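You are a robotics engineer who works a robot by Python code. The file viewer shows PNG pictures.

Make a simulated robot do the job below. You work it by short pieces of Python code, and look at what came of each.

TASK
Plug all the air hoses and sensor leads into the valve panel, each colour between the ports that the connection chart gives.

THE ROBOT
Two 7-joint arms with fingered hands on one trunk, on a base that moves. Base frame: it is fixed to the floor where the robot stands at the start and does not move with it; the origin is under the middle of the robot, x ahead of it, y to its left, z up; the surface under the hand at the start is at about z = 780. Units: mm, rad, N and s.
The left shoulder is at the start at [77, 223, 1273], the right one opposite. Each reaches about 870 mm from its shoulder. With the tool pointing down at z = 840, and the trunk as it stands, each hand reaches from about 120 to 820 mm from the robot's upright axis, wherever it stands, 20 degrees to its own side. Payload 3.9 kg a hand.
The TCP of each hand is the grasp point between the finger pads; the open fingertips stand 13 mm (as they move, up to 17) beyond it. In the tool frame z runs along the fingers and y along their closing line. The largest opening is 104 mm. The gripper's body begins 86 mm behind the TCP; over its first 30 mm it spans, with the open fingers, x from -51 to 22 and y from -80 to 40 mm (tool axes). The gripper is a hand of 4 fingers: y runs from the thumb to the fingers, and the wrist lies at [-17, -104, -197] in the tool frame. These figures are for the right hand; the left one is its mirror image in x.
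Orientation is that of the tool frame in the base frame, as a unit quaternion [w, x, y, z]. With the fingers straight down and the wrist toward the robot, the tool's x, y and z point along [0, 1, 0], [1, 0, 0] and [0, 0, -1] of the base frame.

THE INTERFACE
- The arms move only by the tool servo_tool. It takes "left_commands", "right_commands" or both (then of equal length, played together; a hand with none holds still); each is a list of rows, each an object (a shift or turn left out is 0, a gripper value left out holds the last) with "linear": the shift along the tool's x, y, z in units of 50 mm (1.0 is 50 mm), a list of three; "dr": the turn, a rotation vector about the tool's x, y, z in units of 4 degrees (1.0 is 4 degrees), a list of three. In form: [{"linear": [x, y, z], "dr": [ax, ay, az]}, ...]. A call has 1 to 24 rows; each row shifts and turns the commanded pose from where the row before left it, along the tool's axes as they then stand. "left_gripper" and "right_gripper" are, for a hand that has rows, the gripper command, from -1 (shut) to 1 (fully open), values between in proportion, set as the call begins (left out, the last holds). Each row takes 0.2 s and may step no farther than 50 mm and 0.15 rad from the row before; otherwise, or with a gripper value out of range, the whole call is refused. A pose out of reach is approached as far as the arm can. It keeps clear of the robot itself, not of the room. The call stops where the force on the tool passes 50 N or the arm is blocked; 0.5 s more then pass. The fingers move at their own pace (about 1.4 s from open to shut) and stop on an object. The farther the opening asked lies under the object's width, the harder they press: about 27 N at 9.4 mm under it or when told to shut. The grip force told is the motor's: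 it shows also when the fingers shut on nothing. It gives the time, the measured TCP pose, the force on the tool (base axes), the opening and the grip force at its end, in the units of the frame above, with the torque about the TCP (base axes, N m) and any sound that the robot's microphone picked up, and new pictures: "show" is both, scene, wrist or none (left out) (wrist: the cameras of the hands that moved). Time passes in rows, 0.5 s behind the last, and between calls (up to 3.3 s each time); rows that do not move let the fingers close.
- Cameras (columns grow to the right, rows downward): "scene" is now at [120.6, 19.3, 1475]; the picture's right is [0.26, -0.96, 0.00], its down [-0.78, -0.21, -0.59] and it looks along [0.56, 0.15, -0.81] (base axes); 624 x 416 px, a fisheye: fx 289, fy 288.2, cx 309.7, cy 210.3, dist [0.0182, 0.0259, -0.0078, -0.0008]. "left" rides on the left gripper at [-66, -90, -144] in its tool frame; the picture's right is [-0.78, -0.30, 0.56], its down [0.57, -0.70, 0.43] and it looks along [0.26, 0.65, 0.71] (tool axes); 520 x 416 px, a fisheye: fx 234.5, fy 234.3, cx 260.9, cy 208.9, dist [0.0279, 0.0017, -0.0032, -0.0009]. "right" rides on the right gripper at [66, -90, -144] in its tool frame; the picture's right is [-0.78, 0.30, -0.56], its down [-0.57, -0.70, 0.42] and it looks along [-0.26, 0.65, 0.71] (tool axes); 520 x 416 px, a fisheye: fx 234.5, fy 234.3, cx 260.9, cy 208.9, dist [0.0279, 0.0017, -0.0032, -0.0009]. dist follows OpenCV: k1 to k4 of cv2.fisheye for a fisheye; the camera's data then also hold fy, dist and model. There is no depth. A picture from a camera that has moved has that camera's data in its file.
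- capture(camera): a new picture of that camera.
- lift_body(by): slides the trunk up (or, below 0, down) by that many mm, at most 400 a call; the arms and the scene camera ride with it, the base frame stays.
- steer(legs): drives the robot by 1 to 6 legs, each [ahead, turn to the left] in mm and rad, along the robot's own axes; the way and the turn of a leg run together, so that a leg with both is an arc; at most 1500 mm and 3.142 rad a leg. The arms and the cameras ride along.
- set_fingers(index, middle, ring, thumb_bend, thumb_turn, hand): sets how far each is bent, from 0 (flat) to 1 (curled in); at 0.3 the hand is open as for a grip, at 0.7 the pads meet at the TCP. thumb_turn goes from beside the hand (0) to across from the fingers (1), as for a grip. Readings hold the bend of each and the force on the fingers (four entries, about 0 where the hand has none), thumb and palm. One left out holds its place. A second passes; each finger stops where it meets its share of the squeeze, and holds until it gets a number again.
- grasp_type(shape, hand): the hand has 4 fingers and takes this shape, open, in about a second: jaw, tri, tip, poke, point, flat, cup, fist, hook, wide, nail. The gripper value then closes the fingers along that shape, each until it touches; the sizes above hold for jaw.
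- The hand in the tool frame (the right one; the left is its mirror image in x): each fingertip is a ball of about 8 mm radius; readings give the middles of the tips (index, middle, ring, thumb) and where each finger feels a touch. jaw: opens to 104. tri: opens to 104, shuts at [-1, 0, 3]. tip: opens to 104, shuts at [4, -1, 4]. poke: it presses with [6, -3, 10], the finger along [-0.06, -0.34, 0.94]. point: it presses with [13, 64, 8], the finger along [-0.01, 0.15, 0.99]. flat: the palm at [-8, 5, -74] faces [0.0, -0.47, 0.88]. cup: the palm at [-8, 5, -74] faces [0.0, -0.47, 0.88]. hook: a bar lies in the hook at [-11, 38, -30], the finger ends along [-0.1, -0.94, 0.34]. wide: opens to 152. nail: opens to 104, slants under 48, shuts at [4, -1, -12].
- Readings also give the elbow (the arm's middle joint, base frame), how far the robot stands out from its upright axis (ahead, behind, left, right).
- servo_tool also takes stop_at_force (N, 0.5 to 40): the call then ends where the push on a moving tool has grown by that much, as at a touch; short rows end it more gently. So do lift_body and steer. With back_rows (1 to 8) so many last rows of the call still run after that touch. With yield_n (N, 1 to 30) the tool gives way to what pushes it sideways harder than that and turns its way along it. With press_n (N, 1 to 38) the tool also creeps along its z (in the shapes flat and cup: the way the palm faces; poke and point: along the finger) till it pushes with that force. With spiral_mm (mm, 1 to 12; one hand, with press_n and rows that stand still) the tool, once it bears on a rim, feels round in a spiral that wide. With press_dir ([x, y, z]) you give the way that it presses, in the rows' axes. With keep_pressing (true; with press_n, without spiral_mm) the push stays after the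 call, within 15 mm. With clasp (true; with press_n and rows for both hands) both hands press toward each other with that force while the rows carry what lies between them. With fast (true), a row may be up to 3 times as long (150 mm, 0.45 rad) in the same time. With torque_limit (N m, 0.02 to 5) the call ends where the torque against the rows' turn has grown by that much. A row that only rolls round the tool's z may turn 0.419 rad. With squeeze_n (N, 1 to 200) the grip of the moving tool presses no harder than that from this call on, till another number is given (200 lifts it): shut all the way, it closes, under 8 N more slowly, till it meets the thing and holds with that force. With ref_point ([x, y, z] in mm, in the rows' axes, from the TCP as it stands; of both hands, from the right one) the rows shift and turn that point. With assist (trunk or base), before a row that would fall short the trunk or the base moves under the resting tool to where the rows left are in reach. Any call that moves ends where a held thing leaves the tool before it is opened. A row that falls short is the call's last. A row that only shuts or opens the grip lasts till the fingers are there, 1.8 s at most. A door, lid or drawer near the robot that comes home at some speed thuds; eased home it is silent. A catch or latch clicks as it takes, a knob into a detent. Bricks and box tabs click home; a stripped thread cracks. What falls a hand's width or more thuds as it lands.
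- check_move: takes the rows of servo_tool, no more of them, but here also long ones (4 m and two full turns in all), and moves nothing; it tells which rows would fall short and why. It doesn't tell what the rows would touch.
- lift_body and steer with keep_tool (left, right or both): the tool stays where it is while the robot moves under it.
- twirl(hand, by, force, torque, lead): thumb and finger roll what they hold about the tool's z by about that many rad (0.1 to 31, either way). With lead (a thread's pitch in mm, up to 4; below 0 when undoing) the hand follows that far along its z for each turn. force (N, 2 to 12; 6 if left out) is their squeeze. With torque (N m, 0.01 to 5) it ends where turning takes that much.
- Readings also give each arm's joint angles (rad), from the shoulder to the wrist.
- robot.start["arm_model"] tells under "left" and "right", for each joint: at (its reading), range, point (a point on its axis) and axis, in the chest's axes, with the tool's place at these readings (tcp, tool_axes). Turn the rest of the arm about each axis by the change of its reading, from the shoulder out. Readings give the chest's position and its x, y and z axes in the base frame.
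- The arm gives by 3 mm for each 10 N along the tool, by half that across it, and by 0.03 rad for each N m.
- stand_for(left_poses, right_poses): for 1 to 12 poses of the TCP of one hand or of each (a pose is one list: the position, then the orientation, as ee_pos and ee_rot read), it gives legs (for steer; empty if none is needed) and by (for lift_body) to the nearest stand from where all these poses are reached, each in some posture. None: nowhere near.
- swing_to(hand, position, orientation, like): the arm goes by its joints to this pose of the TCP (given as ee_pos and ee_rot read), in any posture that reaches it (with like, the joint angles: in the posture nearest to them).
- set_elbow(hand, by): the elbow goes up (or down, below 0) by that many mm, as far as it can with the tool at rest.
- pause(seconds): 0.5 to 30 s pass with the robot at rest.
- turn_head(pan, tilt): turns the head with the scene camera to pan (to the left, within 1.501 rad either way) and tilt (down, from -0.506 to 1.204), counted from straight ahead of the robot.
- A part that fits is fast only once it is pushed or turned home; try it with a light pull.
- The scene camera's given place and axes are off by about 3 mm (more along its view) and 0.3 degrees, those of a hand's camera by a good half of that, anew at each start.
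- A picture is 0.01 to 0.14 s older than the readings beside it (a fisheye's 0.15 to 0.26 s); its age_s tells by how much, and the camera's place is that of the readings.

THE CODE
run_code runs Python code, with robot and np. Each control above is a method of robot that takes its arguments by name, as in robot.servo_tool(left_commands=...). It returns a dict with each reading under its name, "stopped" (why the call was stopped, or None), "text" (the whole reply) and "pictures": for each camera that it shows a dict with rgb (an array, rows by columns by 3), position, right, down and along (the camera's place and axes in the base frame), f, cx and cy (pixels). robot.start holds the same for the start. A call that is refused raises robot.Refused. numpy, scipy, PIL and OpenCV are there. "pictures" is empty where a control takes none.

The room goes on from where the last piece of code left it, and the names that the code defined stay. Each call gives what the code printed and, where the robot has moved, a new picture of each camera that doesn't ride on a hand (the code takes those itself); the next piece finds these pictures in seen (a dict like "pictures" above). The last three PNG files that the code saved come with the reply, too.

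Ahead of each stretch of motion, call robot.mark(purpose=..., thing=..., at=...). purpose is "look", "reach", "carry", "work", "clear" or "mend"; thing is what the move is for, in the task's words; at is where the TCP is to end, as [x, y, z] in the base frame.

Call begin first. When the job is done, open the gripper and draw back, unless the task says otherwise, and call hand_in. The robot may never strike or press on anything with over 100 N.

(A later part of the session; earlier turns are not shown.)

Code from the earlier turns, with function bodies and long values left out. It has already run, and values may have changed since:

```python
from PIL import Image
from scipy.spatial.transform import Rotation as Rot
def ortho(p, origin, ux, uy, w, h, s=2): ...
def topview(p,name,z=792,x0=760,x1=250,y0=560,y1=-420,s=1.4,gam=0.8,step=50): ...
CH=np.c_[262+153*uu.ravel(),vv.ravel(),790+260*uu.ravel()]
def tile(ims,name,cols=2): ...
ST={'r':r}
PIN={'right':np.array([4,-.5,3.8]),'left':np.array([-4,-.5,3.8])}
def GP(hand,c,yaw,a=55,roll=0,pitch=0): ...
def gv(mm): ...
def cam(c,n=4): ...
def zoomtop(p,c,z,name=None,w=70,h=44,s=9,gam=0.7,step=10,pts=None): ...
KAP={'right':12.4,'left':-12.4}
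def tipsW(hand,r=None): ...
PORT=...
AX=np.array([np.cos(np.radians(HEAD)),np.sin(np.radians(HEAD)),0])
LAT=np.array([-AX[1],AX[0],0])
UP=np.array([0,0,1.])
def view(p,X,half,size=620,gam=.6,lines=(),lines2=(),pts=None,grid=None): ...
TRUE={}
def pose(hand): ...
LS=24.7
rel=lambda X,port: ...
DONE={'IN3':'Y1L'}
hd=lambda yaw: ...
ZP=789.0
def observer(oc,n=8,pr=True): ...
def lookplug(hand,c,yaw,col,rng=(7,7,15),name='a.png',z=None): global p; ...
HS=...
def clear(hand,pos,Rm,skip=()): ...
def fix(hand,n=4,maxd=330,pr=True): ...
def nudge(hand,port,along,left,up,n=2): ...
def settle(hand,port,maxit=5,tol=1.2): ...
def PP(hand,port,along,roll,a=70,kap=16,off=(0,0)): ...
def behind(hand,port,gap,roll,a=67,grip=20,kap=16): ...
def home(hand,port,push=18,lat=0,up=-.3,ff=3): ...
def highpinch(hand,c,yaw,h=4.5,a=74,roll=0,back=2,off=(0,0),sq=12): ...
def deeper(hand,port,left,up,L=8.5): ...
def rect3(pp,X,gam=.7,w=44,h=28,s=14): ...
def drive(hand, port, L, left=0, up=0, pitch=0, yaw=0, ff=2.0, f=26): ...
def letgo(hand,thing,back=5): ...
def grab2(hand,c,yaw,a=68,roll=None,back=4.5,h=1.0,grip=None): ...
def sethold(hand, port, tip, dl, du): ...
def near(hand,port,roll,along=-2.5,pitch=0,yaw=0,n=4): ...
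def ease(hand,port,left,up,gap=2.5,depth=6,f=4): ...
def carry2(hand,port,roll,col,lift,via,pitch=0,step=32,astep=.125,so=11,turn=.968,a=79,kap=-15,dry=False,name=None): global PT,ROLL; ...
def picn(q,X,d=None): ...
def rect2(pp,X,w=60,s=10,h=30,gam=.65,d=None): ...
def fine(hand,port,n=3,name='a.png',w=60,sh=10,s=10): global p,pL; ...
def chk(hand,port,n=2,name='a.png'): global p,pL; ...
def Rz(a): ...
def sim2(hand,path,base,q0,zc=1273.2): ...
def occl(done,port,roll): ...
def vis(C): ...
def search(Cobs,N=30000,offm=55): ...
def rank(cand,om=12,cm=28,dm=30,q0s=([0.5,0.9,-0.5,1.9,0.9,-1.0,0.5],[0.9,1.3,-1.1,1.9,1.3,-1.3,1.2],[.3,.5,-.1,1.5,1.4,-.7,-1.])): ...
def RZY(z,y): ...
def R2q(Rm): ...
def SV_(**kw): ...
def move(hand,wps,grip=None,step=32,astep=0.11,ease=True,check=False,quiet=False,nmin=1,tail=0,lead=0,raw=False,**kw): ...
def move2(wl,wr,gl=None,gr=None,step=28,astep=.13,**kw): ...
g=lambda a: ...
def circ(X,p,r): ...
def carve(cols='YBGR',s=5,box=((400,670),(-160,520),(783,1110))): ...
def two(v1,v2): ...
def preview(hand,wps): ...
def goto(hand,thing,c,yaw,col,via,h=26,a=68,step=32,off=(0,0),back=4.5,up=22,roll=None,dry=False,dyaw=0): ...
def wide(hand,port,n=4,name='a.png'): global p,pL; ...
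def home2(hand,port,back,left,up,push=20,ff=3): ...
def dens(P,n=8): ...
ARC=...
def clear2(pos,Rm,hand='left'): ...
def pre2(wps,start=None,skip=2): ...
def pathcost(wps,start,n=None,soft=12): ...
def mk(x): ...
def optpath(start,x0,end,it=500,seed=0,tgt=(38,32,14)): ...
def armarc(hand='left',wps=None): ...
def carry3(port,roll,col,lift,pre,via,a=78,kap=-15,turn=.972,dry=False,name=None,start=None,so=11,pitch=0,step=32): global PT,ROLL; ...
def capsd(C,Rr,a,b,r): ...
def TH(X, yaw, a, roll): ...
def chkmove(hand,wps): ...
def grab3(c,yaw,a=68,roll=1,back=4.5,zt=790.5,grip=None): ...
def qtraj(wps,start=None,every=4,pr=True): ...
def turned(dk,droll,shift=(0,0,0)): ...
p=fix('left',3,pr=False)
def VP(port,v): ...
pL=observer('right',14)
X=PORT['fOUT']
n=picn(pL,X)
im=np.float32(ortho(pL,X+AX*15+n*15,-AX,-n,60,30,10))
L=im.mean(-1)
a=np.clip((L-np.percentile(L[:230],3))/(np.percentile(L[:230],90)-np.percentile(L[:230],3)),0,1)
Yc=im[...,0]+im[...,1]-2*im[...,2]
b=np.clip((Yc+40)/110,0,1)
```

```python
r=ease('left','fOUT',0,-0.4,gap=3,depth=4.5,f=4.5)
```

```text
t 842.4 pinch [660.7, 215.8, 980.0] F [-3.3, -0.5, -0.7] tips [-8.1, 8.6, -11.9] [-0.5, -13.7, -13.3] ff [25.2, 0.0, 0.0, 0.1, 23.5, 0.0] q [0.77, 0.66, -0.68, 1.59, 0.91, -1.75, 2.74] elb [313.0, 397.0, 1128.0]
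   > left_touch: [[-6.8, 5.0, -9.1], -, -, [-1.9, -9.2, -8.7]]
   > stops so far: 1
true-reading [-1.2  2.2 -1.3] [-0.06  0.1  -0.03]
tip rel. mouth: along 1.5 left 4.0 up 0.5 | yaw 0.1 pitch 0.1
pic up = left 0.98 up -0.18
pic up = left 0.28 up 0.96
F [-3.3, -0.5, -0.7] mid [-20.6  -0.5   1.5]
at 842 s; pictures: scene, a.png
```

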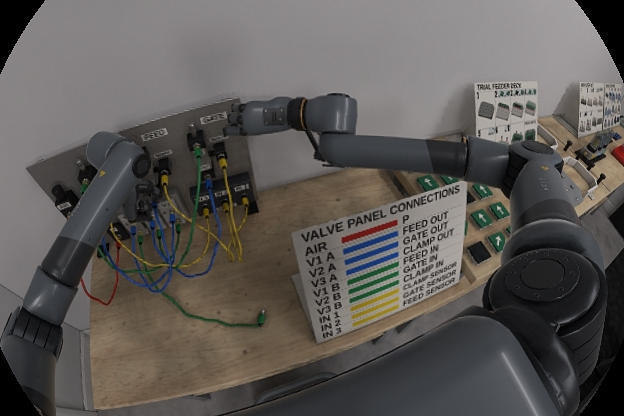

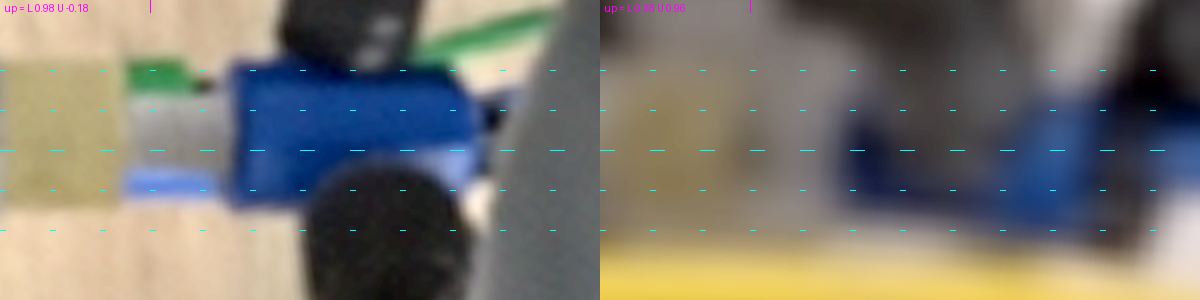

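```python
deeper('left','fOUT',0.2,1.1,L=7.5)
P_,R_=pose('left'); print(clear('left',P_,R_,skip=['fOUT']),clear('left',P_+6*AX,R_,skip=['fOUT']), p['position'])
```

```text
t 843.5 pinch [664.9, 218.2, 980.6] F [-9.7, 0.0, -2.3] tips [-8.1, 8.6, -11.9] [1.5, -14.9, -14.6] ff [27.3, 0.0, 0.0, 0.0, 22.7, 0.0] q [0.79, 0.65, -0.68, 1.56, 0.91, -1.75, 2.72] elb [316.0, 394.0, 1131.0]
   > left_touch: [[-7.1, 4.3, -10.0], -, -, [-2.3, -9.7, -8.4]]
   > stops so far: 1
true-reading [ 0.4 -0.5 -0.6] [-0.08 -0.02 -0.09]
pic up = left 0.98 up -0.18
pic up = left 0.28 up 0.96
mid [-17.4   1.5   2.9]
[(4.2, 'tIP', 'fcyl'), (5.1, 'cam', 'plate'), (13.2, 'tIP', 'fsens')] [(-1.8, 'tIP', 'fcyl'), (-0.9, 'cam', 'plate'), (9.9, 'tbase', 'fIN')] [ 705.77256999  244.01260544 1140.74623793]
at 844 s; pictures: scene, a.png
```

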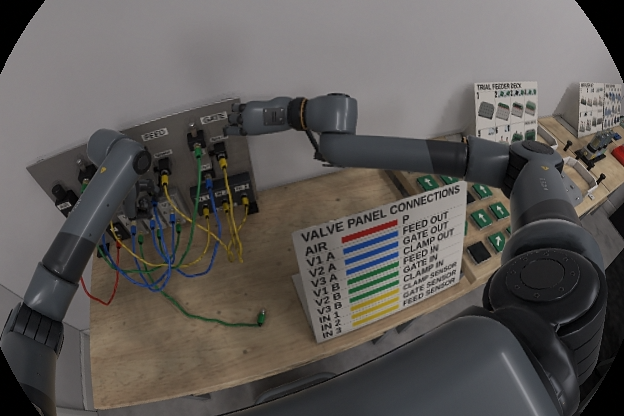

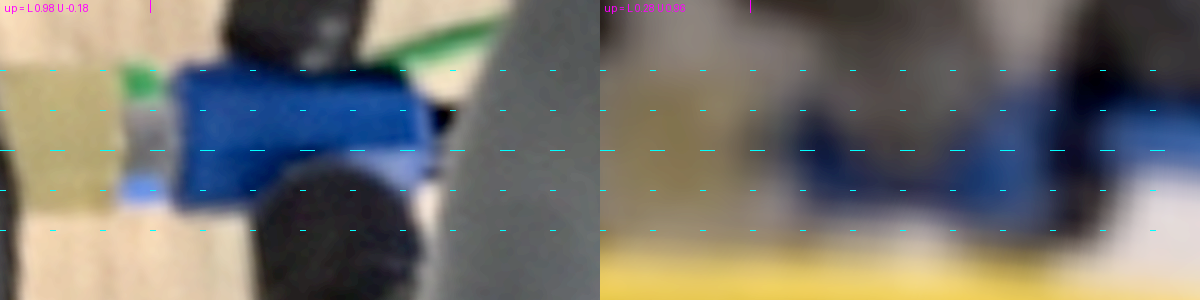

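```python
TRUE.pop('left',None)
print(clear('left',*PP('left','fOUT',-24,-37,a=66,kap=23),skip=['fOUT']))
behind('left','fOUT',5.3,-37,a=66,kap=23,grip=20)
print([rel(t,'fOUT') for t in tipsW('left')])
```

```text
[(11.7, 'tIP', 'fcyl'), (18.2, 'tMCP', 'fSplug'), (18.8, 'tIP', 'fsens')]
t 845.1 pinch [642.9, 215.5, 977.9] F [0.2, 0.0, 0.4] tips [-9.0, 16.2, -11.3] [-0.4, -18.9, -13.7] ff [0.0, 0.0, 0.0, 0.0, 0.0, 0.1] q [0.71, 0.66, -0.69, 1.7, 0.81, -1.79, 2.92] elb [300.0, 401.0, 1118.0]
   > stops so far: 1
true-reading [ 0.9 -0.1  0.8] [ 0.18 -0.14 -0.18]
pic up = left 0.99 up -0.13
pic up = left 0.28 up 0.96
mid [-38.4  -0.2  -1.3]
[array([-40.5,  14.5, -11.6]), array([-36.2, -15. ,   9. ])]
at 845 s; pictures: scene, a.png
```

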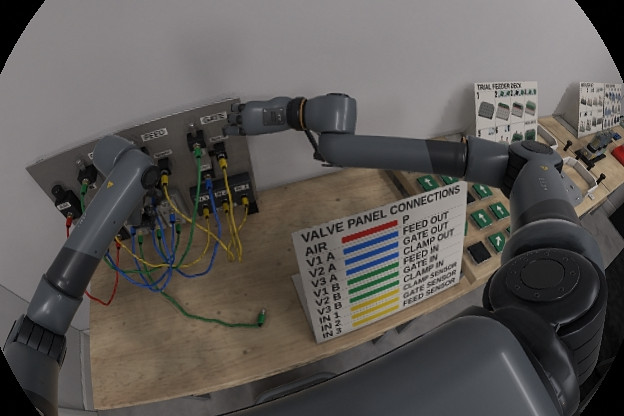

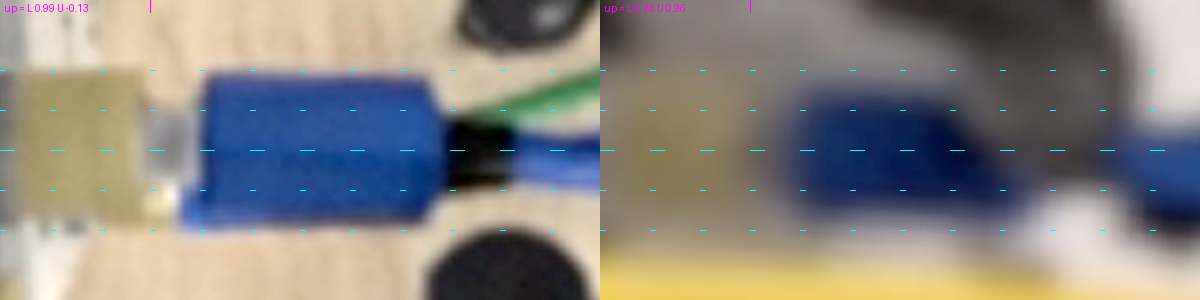

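```python
r=home2('left','fOUT',0.5,-1.6,0.7,push=19.5,ff=3)
```

```text
t 847.2 pinch [651.6, 215.3, 980.8] F [-24.7, 4.4, -0.3] tips [-8.6, 8.6, -11.6] [-1.1, -8.1, -13.8] ff [34.2, 0.0, 0.0, 0.1, 5.5, 0.0] q [0.75, 0.63, -0.7, 1.63, 0.82, -1.79, 2.9] elb [310.0, 394.0, 1120.0]
   > left_touch: [[-9.9, 2.7, -6.3], -, -, [-3.2, -2.6, -11.1]]
   > heard: snap
   > stops so far: 1
true-reading [-2.1 -0.5 -0.3] [ 0.01  0.09 -0.08]
pic up = left 0.99 up -0.13
pic up = left 0.28 up 0.96
mid [-30.2   1.1   0.8]
at 847 s; pictures: scene, a.png
```

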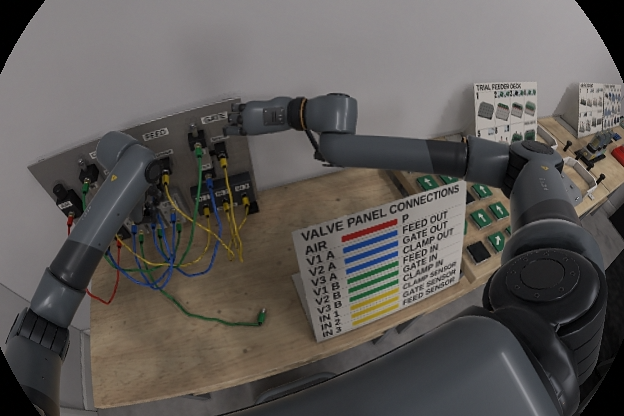

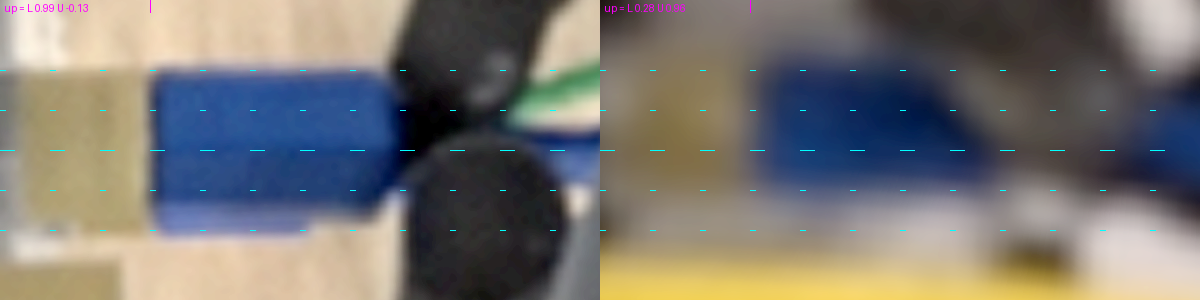

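```python
import inspect
DONE['fOUT']='B1R'
print(DONE)
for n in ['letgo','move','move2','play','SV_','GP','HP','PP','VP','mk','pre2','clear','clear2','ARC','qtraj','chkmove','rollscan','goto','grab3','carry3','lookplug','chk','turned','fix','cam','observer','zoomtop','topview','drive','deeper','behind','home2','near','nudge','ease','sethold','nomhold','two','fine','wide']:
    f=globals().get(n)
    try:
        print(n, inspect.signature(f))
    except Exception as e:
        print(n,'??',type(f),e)
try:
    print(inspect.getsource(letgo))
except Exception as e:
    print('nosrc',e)
print(list(ST.keys()))
```

```text
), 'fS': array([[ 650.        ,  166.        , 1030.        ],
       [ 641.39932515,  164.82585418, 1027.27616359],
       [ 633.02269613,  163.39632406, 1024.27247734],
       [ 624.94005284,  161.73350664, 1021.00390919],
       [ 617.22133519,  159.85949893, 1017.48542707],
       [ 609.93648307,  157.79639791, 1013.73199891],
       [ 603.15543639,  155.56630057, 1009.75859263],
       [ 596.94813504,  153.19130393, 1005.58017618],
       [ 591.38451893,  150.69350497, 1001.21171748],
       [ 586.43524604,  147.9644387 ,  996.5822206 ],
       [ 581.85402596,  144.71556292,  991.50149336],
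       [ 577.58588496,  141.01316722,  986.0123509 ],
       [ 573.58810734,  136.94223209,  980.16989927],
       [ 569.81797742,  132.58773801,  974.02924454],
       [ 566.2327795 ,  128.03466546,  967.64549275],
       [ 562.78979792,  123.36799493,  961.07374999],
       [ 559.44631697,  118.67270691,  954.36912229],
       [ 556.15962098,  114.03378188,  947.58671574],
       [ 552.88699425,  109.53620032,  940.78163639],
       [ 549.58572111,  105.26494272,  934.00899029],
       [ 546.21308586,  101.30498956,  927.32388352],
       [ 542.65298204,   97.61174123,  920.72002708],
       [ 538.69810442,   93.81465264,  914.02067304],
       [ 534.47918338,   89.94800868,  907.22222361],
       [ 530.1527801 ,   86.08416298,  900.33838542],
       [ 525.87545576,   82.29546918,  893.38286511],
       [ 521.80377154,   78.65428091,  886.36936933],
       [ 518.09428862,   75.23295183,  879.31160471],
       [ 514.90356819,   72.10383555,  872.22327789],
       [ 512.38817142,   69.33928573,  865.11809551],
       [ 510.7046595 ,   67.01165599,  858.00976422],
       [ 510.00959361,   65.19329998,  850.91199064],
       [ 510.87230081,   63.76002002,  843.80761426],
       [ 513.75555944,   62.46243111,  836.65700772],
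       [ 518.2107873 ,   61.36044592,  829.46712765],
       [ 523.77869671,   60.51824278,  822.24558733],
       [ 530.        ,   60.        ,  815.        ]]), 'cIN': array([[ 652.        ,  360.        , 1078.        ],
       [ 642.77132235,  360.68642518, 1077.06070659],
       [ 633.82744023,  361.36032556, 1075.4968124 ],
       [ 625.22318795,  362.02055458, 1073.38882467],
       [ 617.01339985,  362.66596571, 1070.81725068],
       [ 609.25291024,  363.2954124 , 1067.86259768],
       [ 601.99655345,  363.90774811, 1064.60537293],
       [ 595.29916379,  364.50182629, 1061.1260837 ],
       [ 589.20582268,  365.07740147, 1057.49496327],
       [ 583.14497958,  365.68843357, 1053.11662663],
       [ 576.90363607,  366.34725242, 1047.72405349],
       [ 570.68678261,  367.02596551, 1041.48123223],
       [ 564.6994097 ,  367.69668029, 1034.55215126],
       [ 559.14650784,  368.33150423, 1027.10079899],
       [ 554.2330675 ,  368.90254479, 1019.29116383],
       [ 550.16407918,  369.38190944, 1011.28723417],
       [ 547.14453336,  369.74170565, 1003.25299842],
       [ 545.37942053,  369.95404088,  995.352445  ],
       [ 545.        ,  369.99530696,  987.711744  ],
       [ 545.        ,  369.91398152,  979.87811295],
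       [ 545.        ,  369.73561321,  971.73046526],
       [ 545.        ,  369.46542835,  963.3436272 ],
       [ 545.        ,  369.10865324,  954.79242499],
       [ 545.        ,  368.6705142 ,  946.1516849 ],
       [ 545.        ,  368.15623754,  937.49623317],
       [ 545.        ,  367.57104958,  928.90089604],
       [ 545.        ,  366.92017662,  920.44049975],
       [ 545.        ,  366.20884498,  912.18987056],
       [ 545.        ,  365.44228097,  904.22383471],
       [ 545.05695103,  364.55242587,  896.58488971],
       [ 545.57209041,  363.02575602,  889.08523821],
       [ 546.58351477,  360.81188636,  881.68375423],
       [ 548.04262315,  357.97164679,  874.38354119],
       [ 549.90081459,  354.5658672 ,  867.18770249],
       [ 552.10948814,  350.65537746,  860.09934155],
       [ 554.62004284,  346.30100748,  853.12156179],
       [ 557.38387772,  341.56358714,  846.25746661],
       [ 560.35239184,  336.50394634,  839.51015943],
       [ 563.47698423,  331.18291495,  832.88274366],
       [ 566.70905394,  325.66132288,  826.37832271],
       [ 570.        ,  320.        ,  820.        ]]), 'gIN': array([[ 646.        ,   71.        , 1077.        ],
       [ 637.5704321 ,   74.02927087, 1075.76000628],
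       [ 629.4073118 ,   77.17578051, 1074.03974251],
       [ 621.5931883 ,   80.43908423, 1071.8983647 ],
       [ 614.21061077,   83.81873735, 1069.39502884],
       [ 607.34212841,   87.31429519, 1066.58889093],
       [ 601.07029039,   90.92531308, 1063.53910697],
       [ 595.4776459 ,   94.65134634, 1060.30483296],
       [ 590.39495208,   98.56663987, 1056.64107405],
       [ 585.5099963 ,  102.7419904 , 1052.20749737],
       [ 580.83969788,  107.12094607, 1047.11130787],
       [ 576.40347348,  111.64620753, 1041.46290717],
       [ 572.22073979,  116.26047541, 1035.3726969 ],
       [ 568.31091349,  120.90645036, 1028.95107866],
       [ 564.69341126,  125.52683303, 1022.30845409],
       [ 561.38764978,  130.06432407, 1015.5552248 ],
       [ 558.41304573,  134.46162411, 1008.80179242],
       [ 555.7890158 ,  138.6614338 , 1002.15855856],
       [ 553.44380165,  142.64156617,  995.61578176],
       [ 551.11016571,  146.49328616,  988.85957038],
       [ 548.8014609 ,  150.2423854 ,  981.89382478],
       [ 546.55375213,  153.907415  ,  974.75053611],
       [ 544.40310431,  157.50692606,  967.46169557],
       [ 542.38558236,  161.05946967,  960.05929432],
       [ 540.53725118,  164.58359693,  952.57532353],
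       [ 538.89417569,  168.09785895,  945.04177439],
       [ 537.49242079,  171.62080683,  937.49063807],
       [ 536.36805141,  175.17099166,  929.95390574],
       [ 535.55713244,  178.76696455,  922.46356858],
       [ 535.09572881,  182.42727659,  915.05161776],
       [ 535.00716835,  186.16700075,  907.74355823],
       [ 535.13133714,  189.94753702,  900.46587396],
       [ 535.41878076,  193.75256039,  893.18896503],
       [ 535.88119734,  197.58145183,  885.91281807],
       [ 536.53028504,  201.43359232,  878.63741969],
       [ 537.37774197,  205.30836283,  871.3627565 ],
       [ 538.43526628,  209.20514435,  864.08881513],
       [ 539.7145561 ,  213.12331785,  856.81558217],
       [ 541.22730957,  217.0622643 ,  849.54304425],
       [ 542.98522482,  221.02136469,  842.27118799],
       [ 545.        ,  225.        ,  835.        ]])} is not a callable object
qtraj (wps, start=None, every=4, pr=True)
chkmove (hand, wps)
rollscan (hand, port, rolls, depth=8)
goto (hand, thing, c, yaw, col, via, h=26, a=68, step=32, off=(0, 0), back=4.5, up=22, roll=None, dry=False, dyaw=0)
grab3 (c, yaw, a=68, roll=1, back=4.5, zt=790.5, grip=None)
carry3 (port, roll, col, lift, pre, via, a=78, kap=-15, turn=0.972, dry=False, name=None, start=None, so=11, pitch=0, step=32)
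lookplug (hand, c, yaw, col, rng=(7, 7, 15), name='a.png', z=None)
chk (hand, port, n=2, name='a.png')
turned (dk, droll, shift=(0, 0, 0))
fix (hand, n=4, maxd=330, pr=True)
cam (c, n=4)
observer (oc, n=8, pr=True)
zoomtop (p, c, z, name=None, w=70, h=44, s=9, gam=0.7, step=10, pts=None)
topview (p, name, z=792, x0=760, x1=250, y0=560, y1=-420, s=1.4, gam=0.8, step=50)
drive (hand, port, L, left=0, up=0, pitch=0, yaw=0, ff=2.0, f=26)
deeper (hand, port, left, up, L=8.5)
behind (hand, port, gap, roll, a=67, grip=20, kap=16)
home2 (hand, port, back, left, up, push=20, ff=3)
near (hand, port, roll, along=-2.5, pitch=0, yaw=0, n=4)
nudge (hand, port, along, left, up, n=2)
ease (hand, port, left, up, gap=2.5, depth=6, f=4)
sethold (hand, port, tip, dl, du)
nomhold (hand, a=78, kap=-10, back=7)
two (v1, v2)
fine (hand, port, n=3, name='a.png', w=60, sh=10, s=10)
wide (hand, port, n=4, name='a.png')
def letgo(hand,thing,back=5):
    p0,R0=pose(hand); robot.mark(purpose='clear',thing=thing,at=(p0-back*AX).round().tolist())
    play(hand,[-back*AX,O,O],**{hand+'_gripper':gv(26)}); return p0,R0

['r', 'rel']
at 847 s; pictures: none, as the robot has not moved
```

```python
print(pose('left'),pose('right'))
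print(PORT)
print(AX,LAT,UP)
```

```text
(array([649.3888986 , 208.48115345, 968.5697357 ]), array([[-0.8538963 , -0.34557874,  0.38914835],
       [-0.50009246,  0.7518722 , -0.42964605],
       [-0.14411329, -0.56148333, -0.81484221]])) (array([ 682.2,  -38.5, 1122.5]), array([[-0.42191998, -0.21691634,  0.88030156],
       [ 0.14418129,  0.94254683,  0.30135898],
       [-0.89509513,  0.25407238, -0.36640406]]))
{'AIR': array([687.24176272, 465.22929772, 995.74471269]), 'P': array([686.05510676, 387.13347336, 855.2824251 ]), 'V1A': array([683.16973248, 318.15366693, 893.40022548]), 'V1B': array([683.3       , 318.61736212, 847.2       ]), 'V2A': array([681.56946799, 258.67416876, 893.13727053]), 'V2B': array([681.8       , 258.55997713, 847.2       ]), 'V3A': array([680.63384238, 198.42995061, 893.05896556]), 'V3B': array([680.3243336 , 198.48255498, 847.53418441]), 'cOUT': array([684.31557492, 359.89701984, 979.0257187 ]), 'fOUT': array([680.71985195, 215.20045405, 978.99288068]), 'gOUT': array([677.53314644,  70.74236018, 978.69250386]), 'cIN': array([ 684.63863405,  359.86599266, 1078.37890756]), 'fIN': array([ 681.5212381 ,  215.08585018, 1077.77689734]), 'gIN': array([ 678.20499555,   70.65161612, 1077.40638668]), 'cS': array([ 683.5,  310.6, 1029.8]), 'fS': array([ 679.8,  166. , 1029.8]), 'gS': array([ 676.15,   21.4 , 1029.8 ]), 'IN1': array([678.255, 106.2  , 876.7  ]), 'IN2': array([676.86,  50.4 , 876.7 ]), 'IN3': array([675.4875,  -4.5   , 876.7   ])}
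[ 0.99965732 -0.02617695  0.        ] [0.02617695 0.99965732 0.        ] [0. 0. 1.]
at 847 s; pictures: none, as the robot has not moved
```

```python
ps=cam('scene',8)
topview(ps,'a.png',x0=700,x1=250,y0=520,y1=-200,s=1.6)
zoomtop(ps,(372,47),787,name='b.png',w=170,h=150,s=5,step=20)
g(ps['rgb']).resize((1248,832)).save('c.png')
print(ST['r']['left_joint angles'],ST['r'].get('left_elbow'))
print(list(ARC.keys()), ZP, LS)
```

```text
[0.752, 0.632, -0.698, 1.628, 0.819, -1.791, 2.897] [310.0, 393.6, 1120.5]
['gS', 'gOUT', 'cS', 'cOUT', 'fS', 'cIN', 'gIN'] 789.0 24.7
at 847 s; pictures: a.png, b.png, c.png
```

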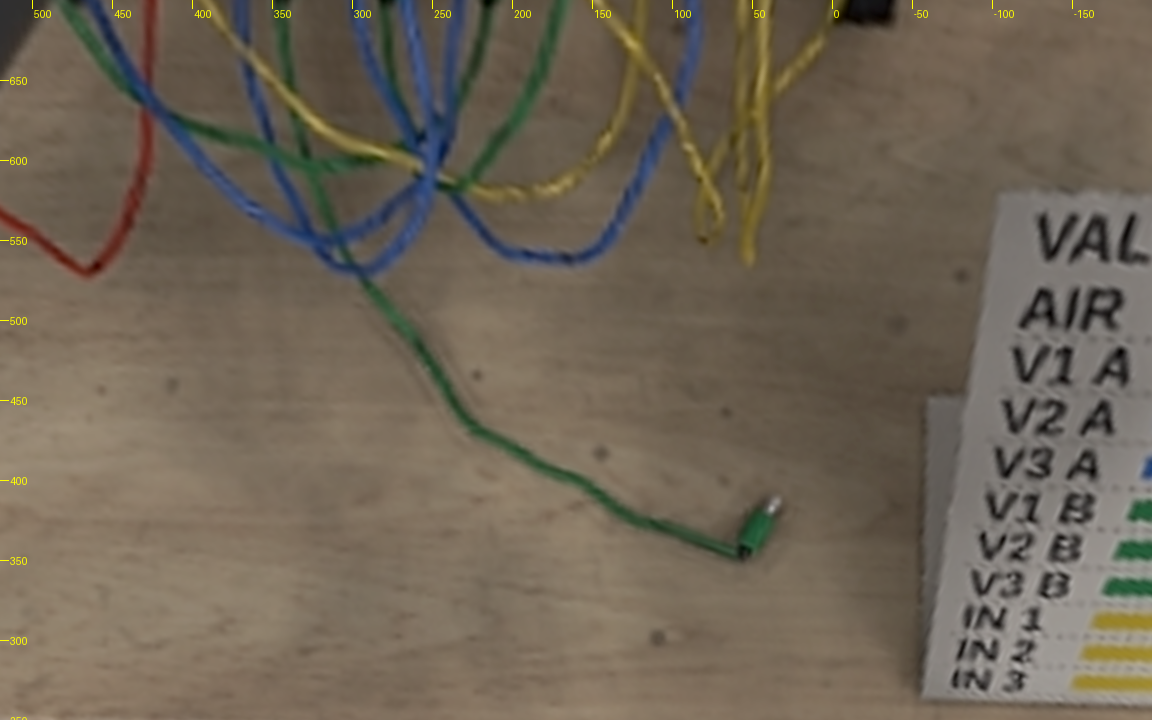

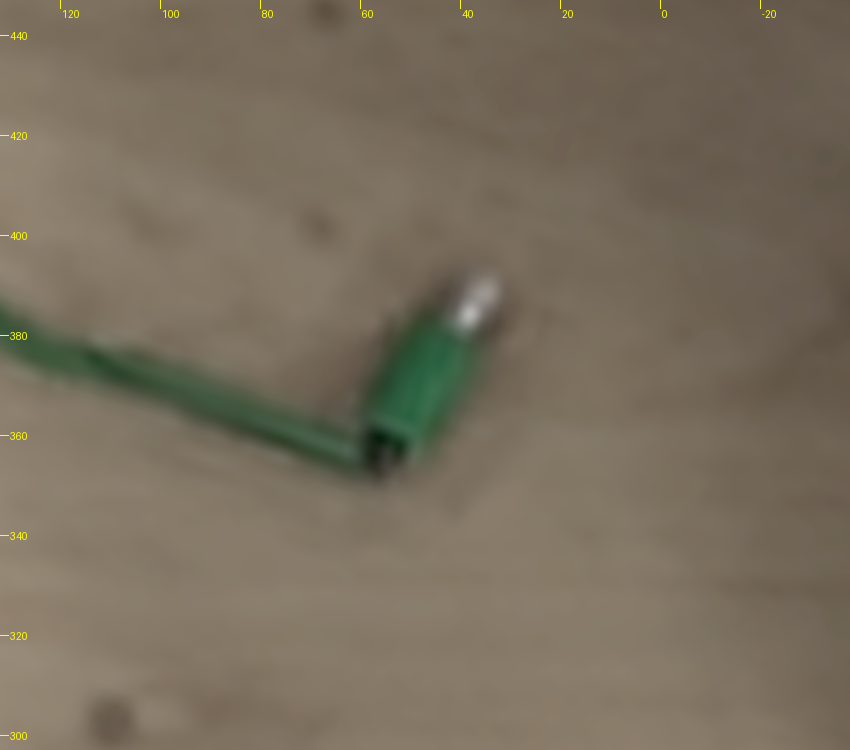

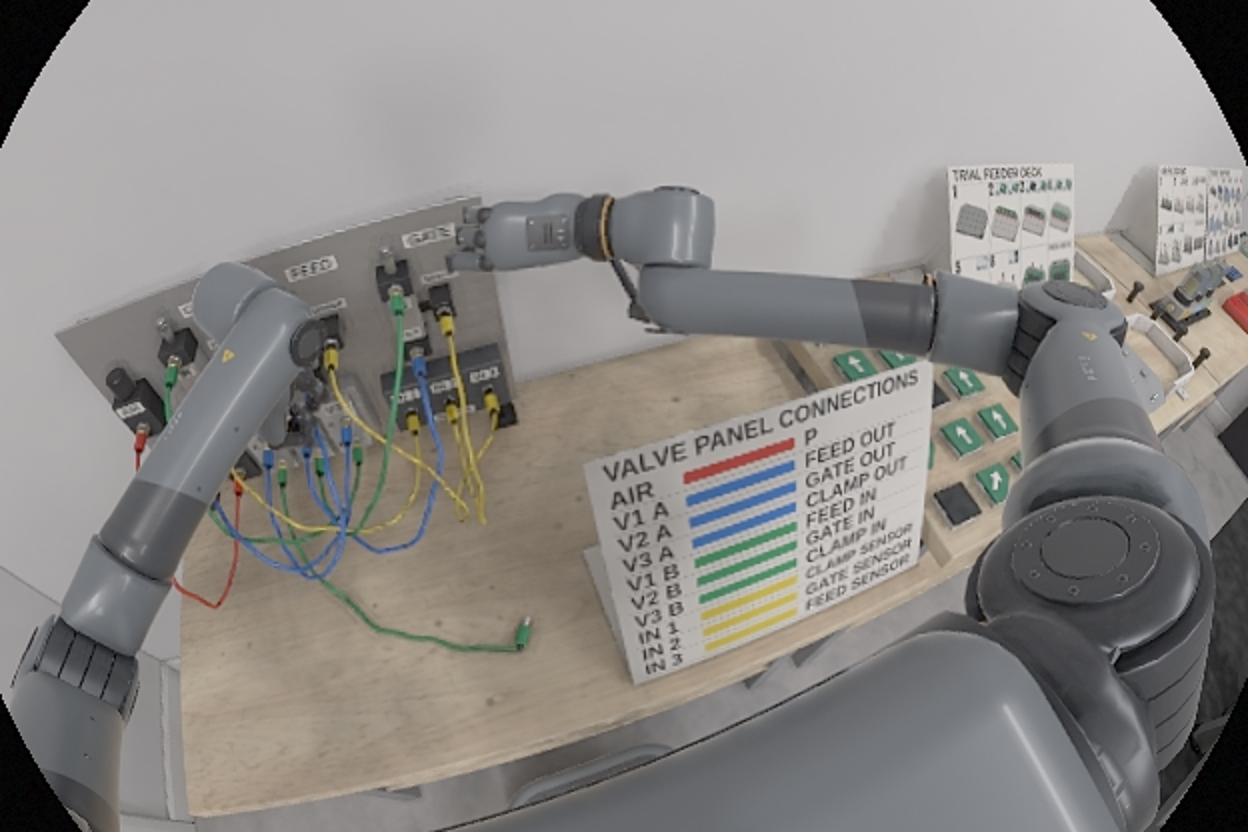

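```python
PT='fOUT'
p0,R0=pose('left'); print(p0,ST['r']['left_force'])
cG=np.array([371.,48.]); yG=-29
for yaw in (-29,-35,-40,-45):
  for a in (68,):
    T=GP('left',np.r_[cG,790.8]-4.5*hd(yaw),yaw,a,1)
    print(yaw,a,T[0].round(),clear2(*T),clear('left',*T))
def Rz(R,d): return R@Rot.from_euler('z',d,degrees=True).as_matrix()
for dz in (0,6,12,18):
    st=(p0-7.5*AX,R0)
    w=[(p0-26*AX-20*R0[:,2],Rz(R0,dz))]
    print('dz',dz); qtraj(w,start=st,every=10); pre2(w,start=st,skip=0)
```

```text
[649.3888986  208.48115345 968.5697357 ] [-24.7, 4.4, -0.3]
-29 68 [367.  51. 777.] {'right': (233, 'cam'), 'chart': (7, 'cam'), 'gS': (124, 'iPIP'), 'gOUT': (119, 'iPIP'), 'cS': (183, 'iPIP'), 'cOUT': (211, 'iPIP'), 'fS': (129, 'iPIP'), 'cIN': (285, 'iPIP'), 'gIN': (191, 'iPIP')} [(6.8, 'cam', 'chart'), (234.1, 'iPIP', 'IN1hose'), (235.8, 'iPIP', 'IN2hose')]
-35 68 [368.  52. 777.] {'right': (241, 'cam'), 'chart': (11, 'cam'), 'gS': (120, 'iPIP'), 'gOUT': (114, 'iPIP'), 'cS': (179, 'iPIP'), 'cOUT': (209, 'iPIP'), 'fS': (124, 'iPIP'), 'cIN': (283, 'iPIP'), 'gIN': (188, 'iPIP')} [(10.7, 'cam', 'chart'), (229.5, 'iPIP', 'IN1hose'), (231.0, 'iPIP', 'IN2hose')]
-40 68 [368.  52. 777.] {'right': (247, 'cam'), 'chart': (16, 'cam'), 'gS': (116, 'iPIP'), 'gOUT': (111, 'iPIP'), 'cS': (176, 'iPIP'), 'cOUT': (207, 'iPIP'), 'fS': (120, 'iPIP'), 'cIN': (281, 'iPIP'), 'gIN': (185, 'iMCP')} [(15.8, 'cam', 'chart'), (225.8, 'iPIP', 'IN1hose'), (227.1, 'iPIP', 'IN2hose')]
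-45 68 [368.  52. 777.] {'right': (253, 'cam'), 'chart': (22, 'cam'), 'gS': (112, 'iPIP'), 'gOUT': (108, 'iPIP'), 'cS': (173, 'iPIP'), 'cOUT': (206, 'iPIP'), 'fS': (116, 'iPIP'), 'cIN': (280, 'iPIP'), 'gIN': (182, 'iMCP')} [(21.8, 'cam', 'chart'), (222.1, 'iPIP', 'IN1hose'), (223.3, 'iPIP', 'IN2hose')]
dz 0
[629. 213. 977.] 0.000 [ 0.7   0.67 -0.67  1.75  0.83 -1.83  2.93] [ 293.  408. 1116.]
[616. 218. 985.] 0.000 [ 0.67  0.7  -0.65  1.82  0.84 -1.86  2.95] [ 286.  416. 1114.]
{'right': (172, 'wrist'), 'chart': (288, 'flange'), 'gS': (165, 'tIP'), 'gOUT': (119, 'tIP'), 'cS': (24, 'iMCP'), 'cOUT': (81, 'iPIP'), 'fS': (24, 'tIP'), 'cIN': (73, 'iMCP'), 'gIN': (67, 'rDIP')} (18.5, 'tIP', 'fSplug')
  sim: maxerr 0.000 minchart 293 endchart 295 margin 0.06 q [ 0.67  0.7  -0.65  1.82  0.84 -1.86  2.95] elb [ 286.  416. 1114.] wrist [ 561.  215. 1201.]
dz 6
[629. 213. 977.] 0.000 [ 0.7   0.68 -0.69  1.76  0.81 -1.82  2.9 ] [ 292.  411. 1117.]
[616. 218. 985.] 0.000 [ 0.66  0.73 -0.68  1.85  0.79 -1.83  2.88] [ 282.  423. 1117.]
{'right': (171, 'wrist'), 'chart': (282, 'wrist'), 'gS': (164, 'tIP'), 'gOUT': (118, 'tIP'), 'cS': (23, 'iprox'), 'cOUT': (80, 'iPIP'), 'fS': (22, 'tIP'), 'cIN': (72, 'iMCP'), 'gIN': (68, 'rDIP')} (17.3, 'tIP', 'fSplug')
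  sim: maxerr 0.000 minchart 286 endchart 286 margin 0.10 q [ 0.66  0.73 -0.68  1.85  0.79 -1.83  2.88] elb [ 282.  423. 1117.] wrist [ 551.  212. 1198.]
dz 12
[639. 210. 971.] 0.000 [ 0.72  0.66 -0.7   1.7   0.81 -1.8   2.9 ] [ 298.  403. 1117.]
[616. 218. 985.] 0.000 [ 0.66  0.76 -0.72  1.89  0.75 -1.79  2.82] [ 278.  430. 1120.]
{'right': (164, 'wrist'), 'chart': (274, 'wrist'), 'gS': (162, 'tIP'), 'gOUT': (114, 'tIP'), 'cS': (23, 'iMCP'), 'cOUT': (79, 'iPIP'), 'fS': (20, 'tIP'), 'cIN': (72, 'iMCP'), 'gIN': (69, 'rDIP')} (16.4, 'tIP', 'fSplug')
  sim: maxerr 0.000 minchart 279 endchart 279 margin 0.10 q [ 0.66  0.76 -0.72  1.89  0.75 -1.79  2.82] elb [ 278.  430. 1120.] wrist [ 541.  209. 1195.]
dz 18
[639. 210. 970.] 0.000 [ 0.72  0.66 -0.7   1.7   0.81 -1.8   2.9 ] [ 298.  402. 1117.]
[616. 218. 985.] 0.000 [ 0.65  0.79 -0.75  1.92  0.7  -1.74  2.76] [ 274.  437. 1123.]
{'right': (164, 'wrist'), 'chart': (267, 'wrist'), 'gS': (160, 'tIP'), 'gOUT': (114, 'tIP'), 'cS': (23, 'iMCP'), 'cOUT': (79, 'iPIP'), 'fS': (19, 'tIP'), 'cIN': (72, 'iMCP'), 'gIN': (69, 'rDIP')} (14.4, 'tIP', 'fShose')
  sim: maxerr 0.000 minchart 272 endchart 272 margin 0.10 q [ 0.65  0.79 -0.75  1.92  0.7  -1.74  2.76] elb [ 274.  437. 1123.] wrist [ 530.  207. 1191.]
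at 847 s; pictures: none, as the robot has not moved
```

```python
print(KAP,PIN); print(CH.min(0),CH.max(0))
st=(p0-7.5*AX,R0)
W1=(p0-28*AX-20*R0[:,2],Rz(R0,12))
for yaw in (-32,-38,-44):
  for a in (60,68,76):
    for roll in (1,-4):
      T=GP('left',np.r_[cG,790.8]-4.5*hd(yaw),yaw,a,roll)
      V1=GP('left',(540,215,985),-35,68,-28); V2=GP('left',(430,140,900),yaw,a,-12); V3=GP('left',(372,56,815),yaw,a,roll)
      q,e=qtraj([W1,V1,V2,V3,T],start=st,pr=False)
      print(yaw,a,roll,clear2(*T)['chart'],'%.3f'%e,q.round(2))
```

```text
{'right': 12, 'left': -12} {'right': array([  5. ,  -2. , -12.3]), 'left': array([ -5. ,  -2. , -12.3])}
[ 262. -478.  790.] [ 415.  -58. 1050.]
-32 60 1 (26, 'cam') 0.000 [ 0.3   0.39 -1.56  1.77 -0.3  -1.79  2.97]
-32 60 -4 (35, 'cam') 0.000 [ 0.29  0.43 -1.53  1.82 -0.26 -1.73  2.97]
-32 68 1 (8, 'cam') 0.000 [ 0.42  0.37 -1.59  1.78 -0.08 -1.88  2.96]
-32 68 -4 (19, 'cam') 0.000 [ 0.4   0.41 -1.55  1.84 -0.05 -1.82  2.94]
-32 76 1 (0, 'cam') 0.000 [ 0.55  0.35 -1.63  1.79  0.17 -1.95  2.97]
-32 76 -4 (9, 'cam') 0.000 [ 0.48  0.38 -1.55  1.83  0.13 -1.89  2.9 ]
-38 60 1 (34, 'cam') 0.000 [ 0.3   0.44 -1.56  1.8  -0.34 -1.72  2.9 ]
-38 60 -4 (41, 'cam') 0.000 [ 0.28  0.48 -1.53  1.85 -0.3  -1.66  2.89]
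-38 68 1 (14, 'cam') 0.000 [ 0.4   0.41 -1.59  1.81 -0.15 -1.82  2.86]
-38 68 -4 (24, 'cam') 0.000 [ 0.38  0.45 -1.55  1.86 -0.11 -1.76  2.85]
-38 76 1 (-3, 'cam') 0.000 [ 0.49  0.37 -1.6   1.8   0.05 -1.91  2.83]
-38 76 -4 (8, 'cam') 0.000 [ 0.47  0.41 -1.56  1.85  0.08 -1.85  2.81]
-44 60 1 (42, 'cam') 0.000 [ 0.27  0.48 -1.54  1.83 -0.4  -1.63  2.8 ]
-44 60 -4 (47, 'cam') 0.000 [ 0.26  0.52 -1.51  1.88 -0.34 -1.57  2.79]
-44 68 1 (21, 'cam') 0.000 [ 0.38  0.45 -1.58  1.84 -0.21 -1.75  2.77]
-44 68 -4 (28, 'cam') 0.000 [ 0.36  0.49 -1.54  1.89 -0.15 -1.69  2.75]
-44 76 1 (0, 'cam') 0.000 [ 0.47  0.41 -1.61  1.83 -0.02 -1.85  2.74]
-44 76 -4 (10, 'cam') 0.000 [ 0.46  0.45 -1.56  1.88  0.03 -1.8   2.71]
at 847 s; pictures: none, as the robot has not moved
```

```python
from scipy.interpolate import PchipInterpolator as PC
def arc(P,n=10):
    P=np.array(P,float); t=np.r_[0,np.cumsum(np.linalg.norm(np.diff(P,axis=0),axis=1))]; return PC(t,P)(np.linspace(0,t[-1],n*len(P)))
ARC['fOUT']=arc([(650,215,979),(590,218,962),(540,225,900),(515,245,840),(520,290,805)])
hv=GP('left',np.r_[cG,ZP+26]-4.5*hd(-38),-38,65,0)
path=[W1,GP('left',(555,212,1005),-28,66,-30),GP('left',(455,165,945),-38,65,-16),GP('left',(385,85,862),-39,65,-4),hv]
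qtraj(path,start=st,every=3); pre2(path,start=st,skip=3)
print(clear2(*GP('left',np.r_[cG,790.8]-4.5*hd(-38),-38,65,0)))
print(HS)
```

```text
[637. 211. 972.] 0.000 [ 0.71  0.67 -0.7   1.72  0.81 -1.8   2.9 ] [ 296.  405. 1117.]
[600. 217. 988.] 0.000 [ 0.62  0.8  -0.7   1.96  0.78 -1.77  2.74] [ 267.  443. 1121.]
[561. 209. 993.] 0.000 [ 0.53  0.91 -0.65  2.11  0.86 -1.68  2.51] [ 240.  470. 1127.]
[515. 195. 980.] 0.000 [ 0.45  0.96 -0.72  2.28  0.74 -1.67  2.5 ] [ 217.  483. 1125.]
[467. 171. 944.] 0.000 [ 0.39  0.96 -0.93  2.37  0.46 -1.66  2.55] [ 201.  482. 1112.]
[430. 143. 910.] 0.000 [ 0.38  0.87 -1.16  2.36  0.19 -1.72  2.63] [ 199.  464. 1088.]
[400. 107. 873.] 0.000 [ 0.39  0.72 -1.37  2.24 -0.02 -1.79  2.72] [ 203.  429. 1059.]
[378.  72. 832.] 0.000 [ 0.39  0.56 -1.51  2.06 -0.15 -1.83  2.8 ] [ 204.  387. 1034.]
[368.  51. 802.] 0.000 [ 0.39  0.45 -1.57  1.9  -0.19 -1.83  2.86] [ 202.  358. 1021.]
{'right': (192, 'cam'), 'chart': (30, 'cam'), 'gS': (86, 'tIP'), 'gOUT': (79, 'iDIP'), 'cS': (23, 'iprox'), 'cOUT': (80, 'iPIP'), 'fS': (24, 'tIP'), 'cIN': (70, 'iMCP'), 'gIN': (36, 'tIP'), 'fOUT': (20, 'itip')} (15.4, 'tIP', 'fShose')
  sim: maxerr 0.000 minchart 87 endchart 87 margin 0.11 q [ 0.39  0.45 -1.57  1.9  -0.19 -1.83  2.86] elb [ 202.  358. 1021.] wrist [241.  16. 982.]
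{'right': (250, 'cam'), 'chart': (23, 'cam'), 'gS': (119, 'iPIP'), 'gOUT': (113, 'iPIP'), 'cS': (178, 'iPIP'), 'cOUT': (207, 'iPIP'), 'fS': (123, 'iPIP'), 'cIN': (281, 'iPIP'), 'gIN': (187, 'iPIP'), 'fOUT': (189, 'iPIP')}
{'itip': (8, 8, -12, 7), 'iDIP': (9, 29, -16, 9), 'iPIP': (10, 41, -38, 9.5), 'iprox': (11, 34, -60, 10), 'iMCP': (12, 27, -80, 13), 'mPIP': (-11, 33, -35, 9), 'mDIP': (-11, 10, -30, 9), 'rPIP': (-33, 32, -39, 9), 'rDIP': (-31, 8, -36, 9), 'mMCP': (-11, 28, -80, 13), 'rMCP': (-35, 28, -85, 13), 'ttip': (12, -17, -13, 8), 'tIP': (14, -38, -16, 10), 'tMCP': (11, -44, -52, 13), 'tbase': (5, -35, -95, 20), 'palm': (-12, 0, -100, 30), 'palm2': (-12, -40, -130, 35), 'flange': (-17, -70, -155, 45), 'wrist': (-17, -104, -197, 55), 'cam': (68, -95, -150, 21), 'brk': (35, -90, -160, 12)}
at 847 s; pictures: none, as the robot has not moved
```

```python
ST['rel']=letgo('left','blue hose plug at FEED OUT',back=7.5)
chk('left','fOUT')
move('left',path,check=True);
```

```text
t 848.3 pinch [653.9, 213.1, 982.2] F [-1.92, 0.46, -0.08] tips [-9.4, 20.5, -11.7] [0.8, -22.0, -13.3] ff [0.0, 0.1, 0.0, 0.1, 0.0, 0.0] q [0.75, 0.65, -0.71, 1.65, 0.83, -1.78, 2.91] elb [313.0, 398.0, 1122.0]
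   > stops so far: 1
true-reading [ 1.1  0.3 -1. ] [-0.14  0.02  0.02]
pic up = left 0.99 up -0.12
pic up = left 0.28 up 0.96
mid [-27.9  -2.2   2.5]
18 every row is in reach
at 848 s; pictures: scene, a.png
```

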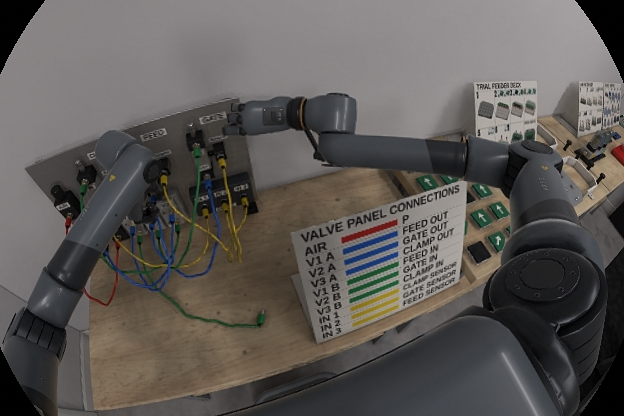

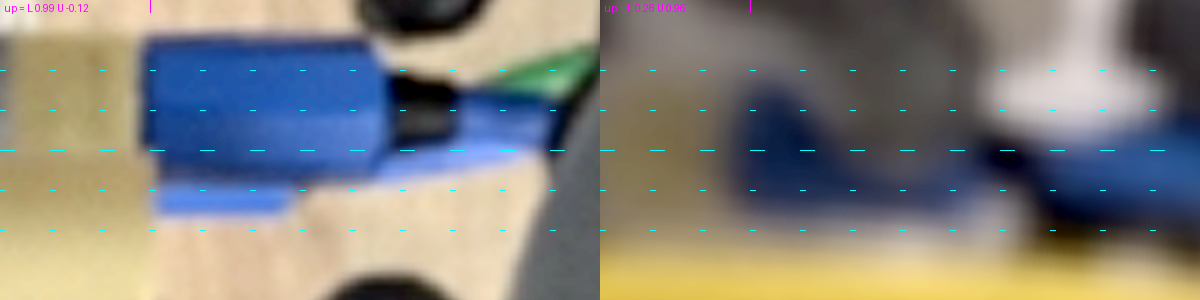

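```python
robot.mark(purpose='reach',thing='free end of the green hose from V1 B',at=hv[0].round().tolist())
r=move('left',path,step=32,astep=.13)
if not r['stopped']:
    cG2,yG2=lookplug('left',np.r_[cG,ZP],yG,'G',rng=(9,9,18)); print(cG2,yG2)
```

```text
t 852.1 pinch [369.0, 49.0, 814.3] F [0.0, 1.0, -0.3] tips [-9.4, 20.5, -11.7] [0.8, -22.0, -13.3] ff [0.1, 0.0, 0.1, 0.0, 0.0, 0.0] q [0.1, 0.35, -1.36, 1.84, -0.48, -1.75, 2.61] elb [127.0, 340.0, 991.0]
   > stops so far: 1
   err [ 1.6 -1.8 -0.7] [ 0.1 -0.1  0.1]
true-reading [-1.1 -0.1  0.2] [-0.09  0.11  0.03]
plug [369.8  46.7 789. ] yaw -29.3 score 23.3 [-0.4 -1.7 -0.3]
[369.83167211  46.65100157 789.        ] -29.29656414813118
at 852 s; pictures: scene, a.png
```

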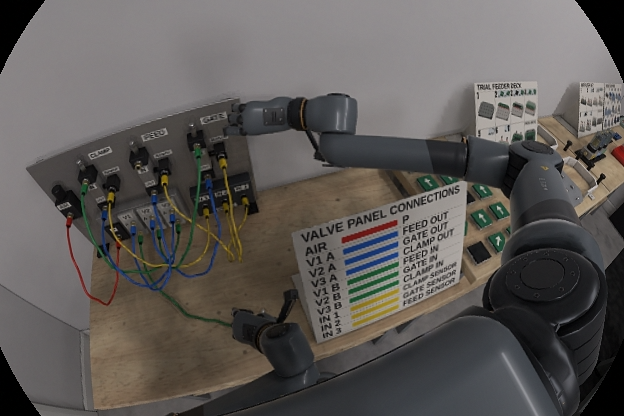

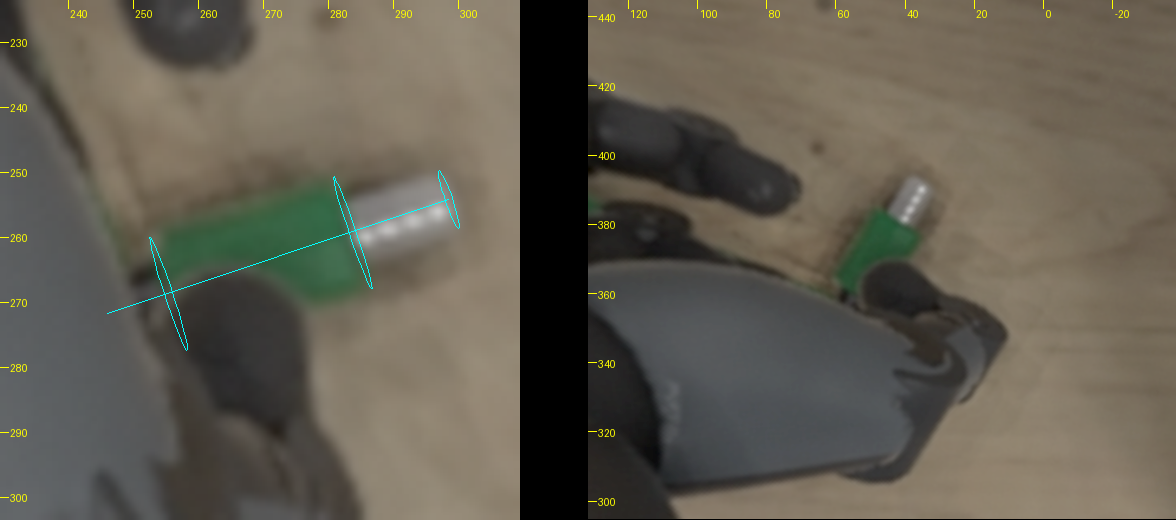

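```python
print(clear2(*GP('left',np.r_[cG2[:2],790.8]-4.5*hd(-36),-36,65,.5))['chart'])
robot.mark(purpose='reach',thing='free end of the green hose from V1 B',at=GP('left',np.r_[cG2[:2],790.8]-4.5*hd(-36),-36,65,.5)[0].round().tolist())
ok=grab3(cG2,-36,a=65,roll=.5); print(ok)
p=fix('left',pr=False); tile([view(p,cG2,40,size=520),zoomtop(p,cG2,787,w=80,h=70,s=7.4,step=10)],'a.png')
print(ST['r']['left_touch'], ST['r']['left_joint angles'])
```

```text
(19, 'cam')
down: tips z [791.4, 792.1] F [0.08, -0.31, 0.16]
closed: w 6.3 [25.2, 0.0, 0.0, 0.0, 26.2, 0.0] [[-5.9, 3.9, -12.6], None, None, [1.4, -9.1, -13.0]] F [-0.13, -0.28, 0.32] [791.5, 790.1]
True
true-reading [-0.4  1.4  0.1] [0.05 0.02 0.04]
[[-5.9, 3.9, -12.6], None, None, [1.4, -9.1, -13.0]] [-0.002, 0.283, -1.283, 1.731, -0.578, -1.669, 2.58]
at 856 s; pictures: scene, a.png
```

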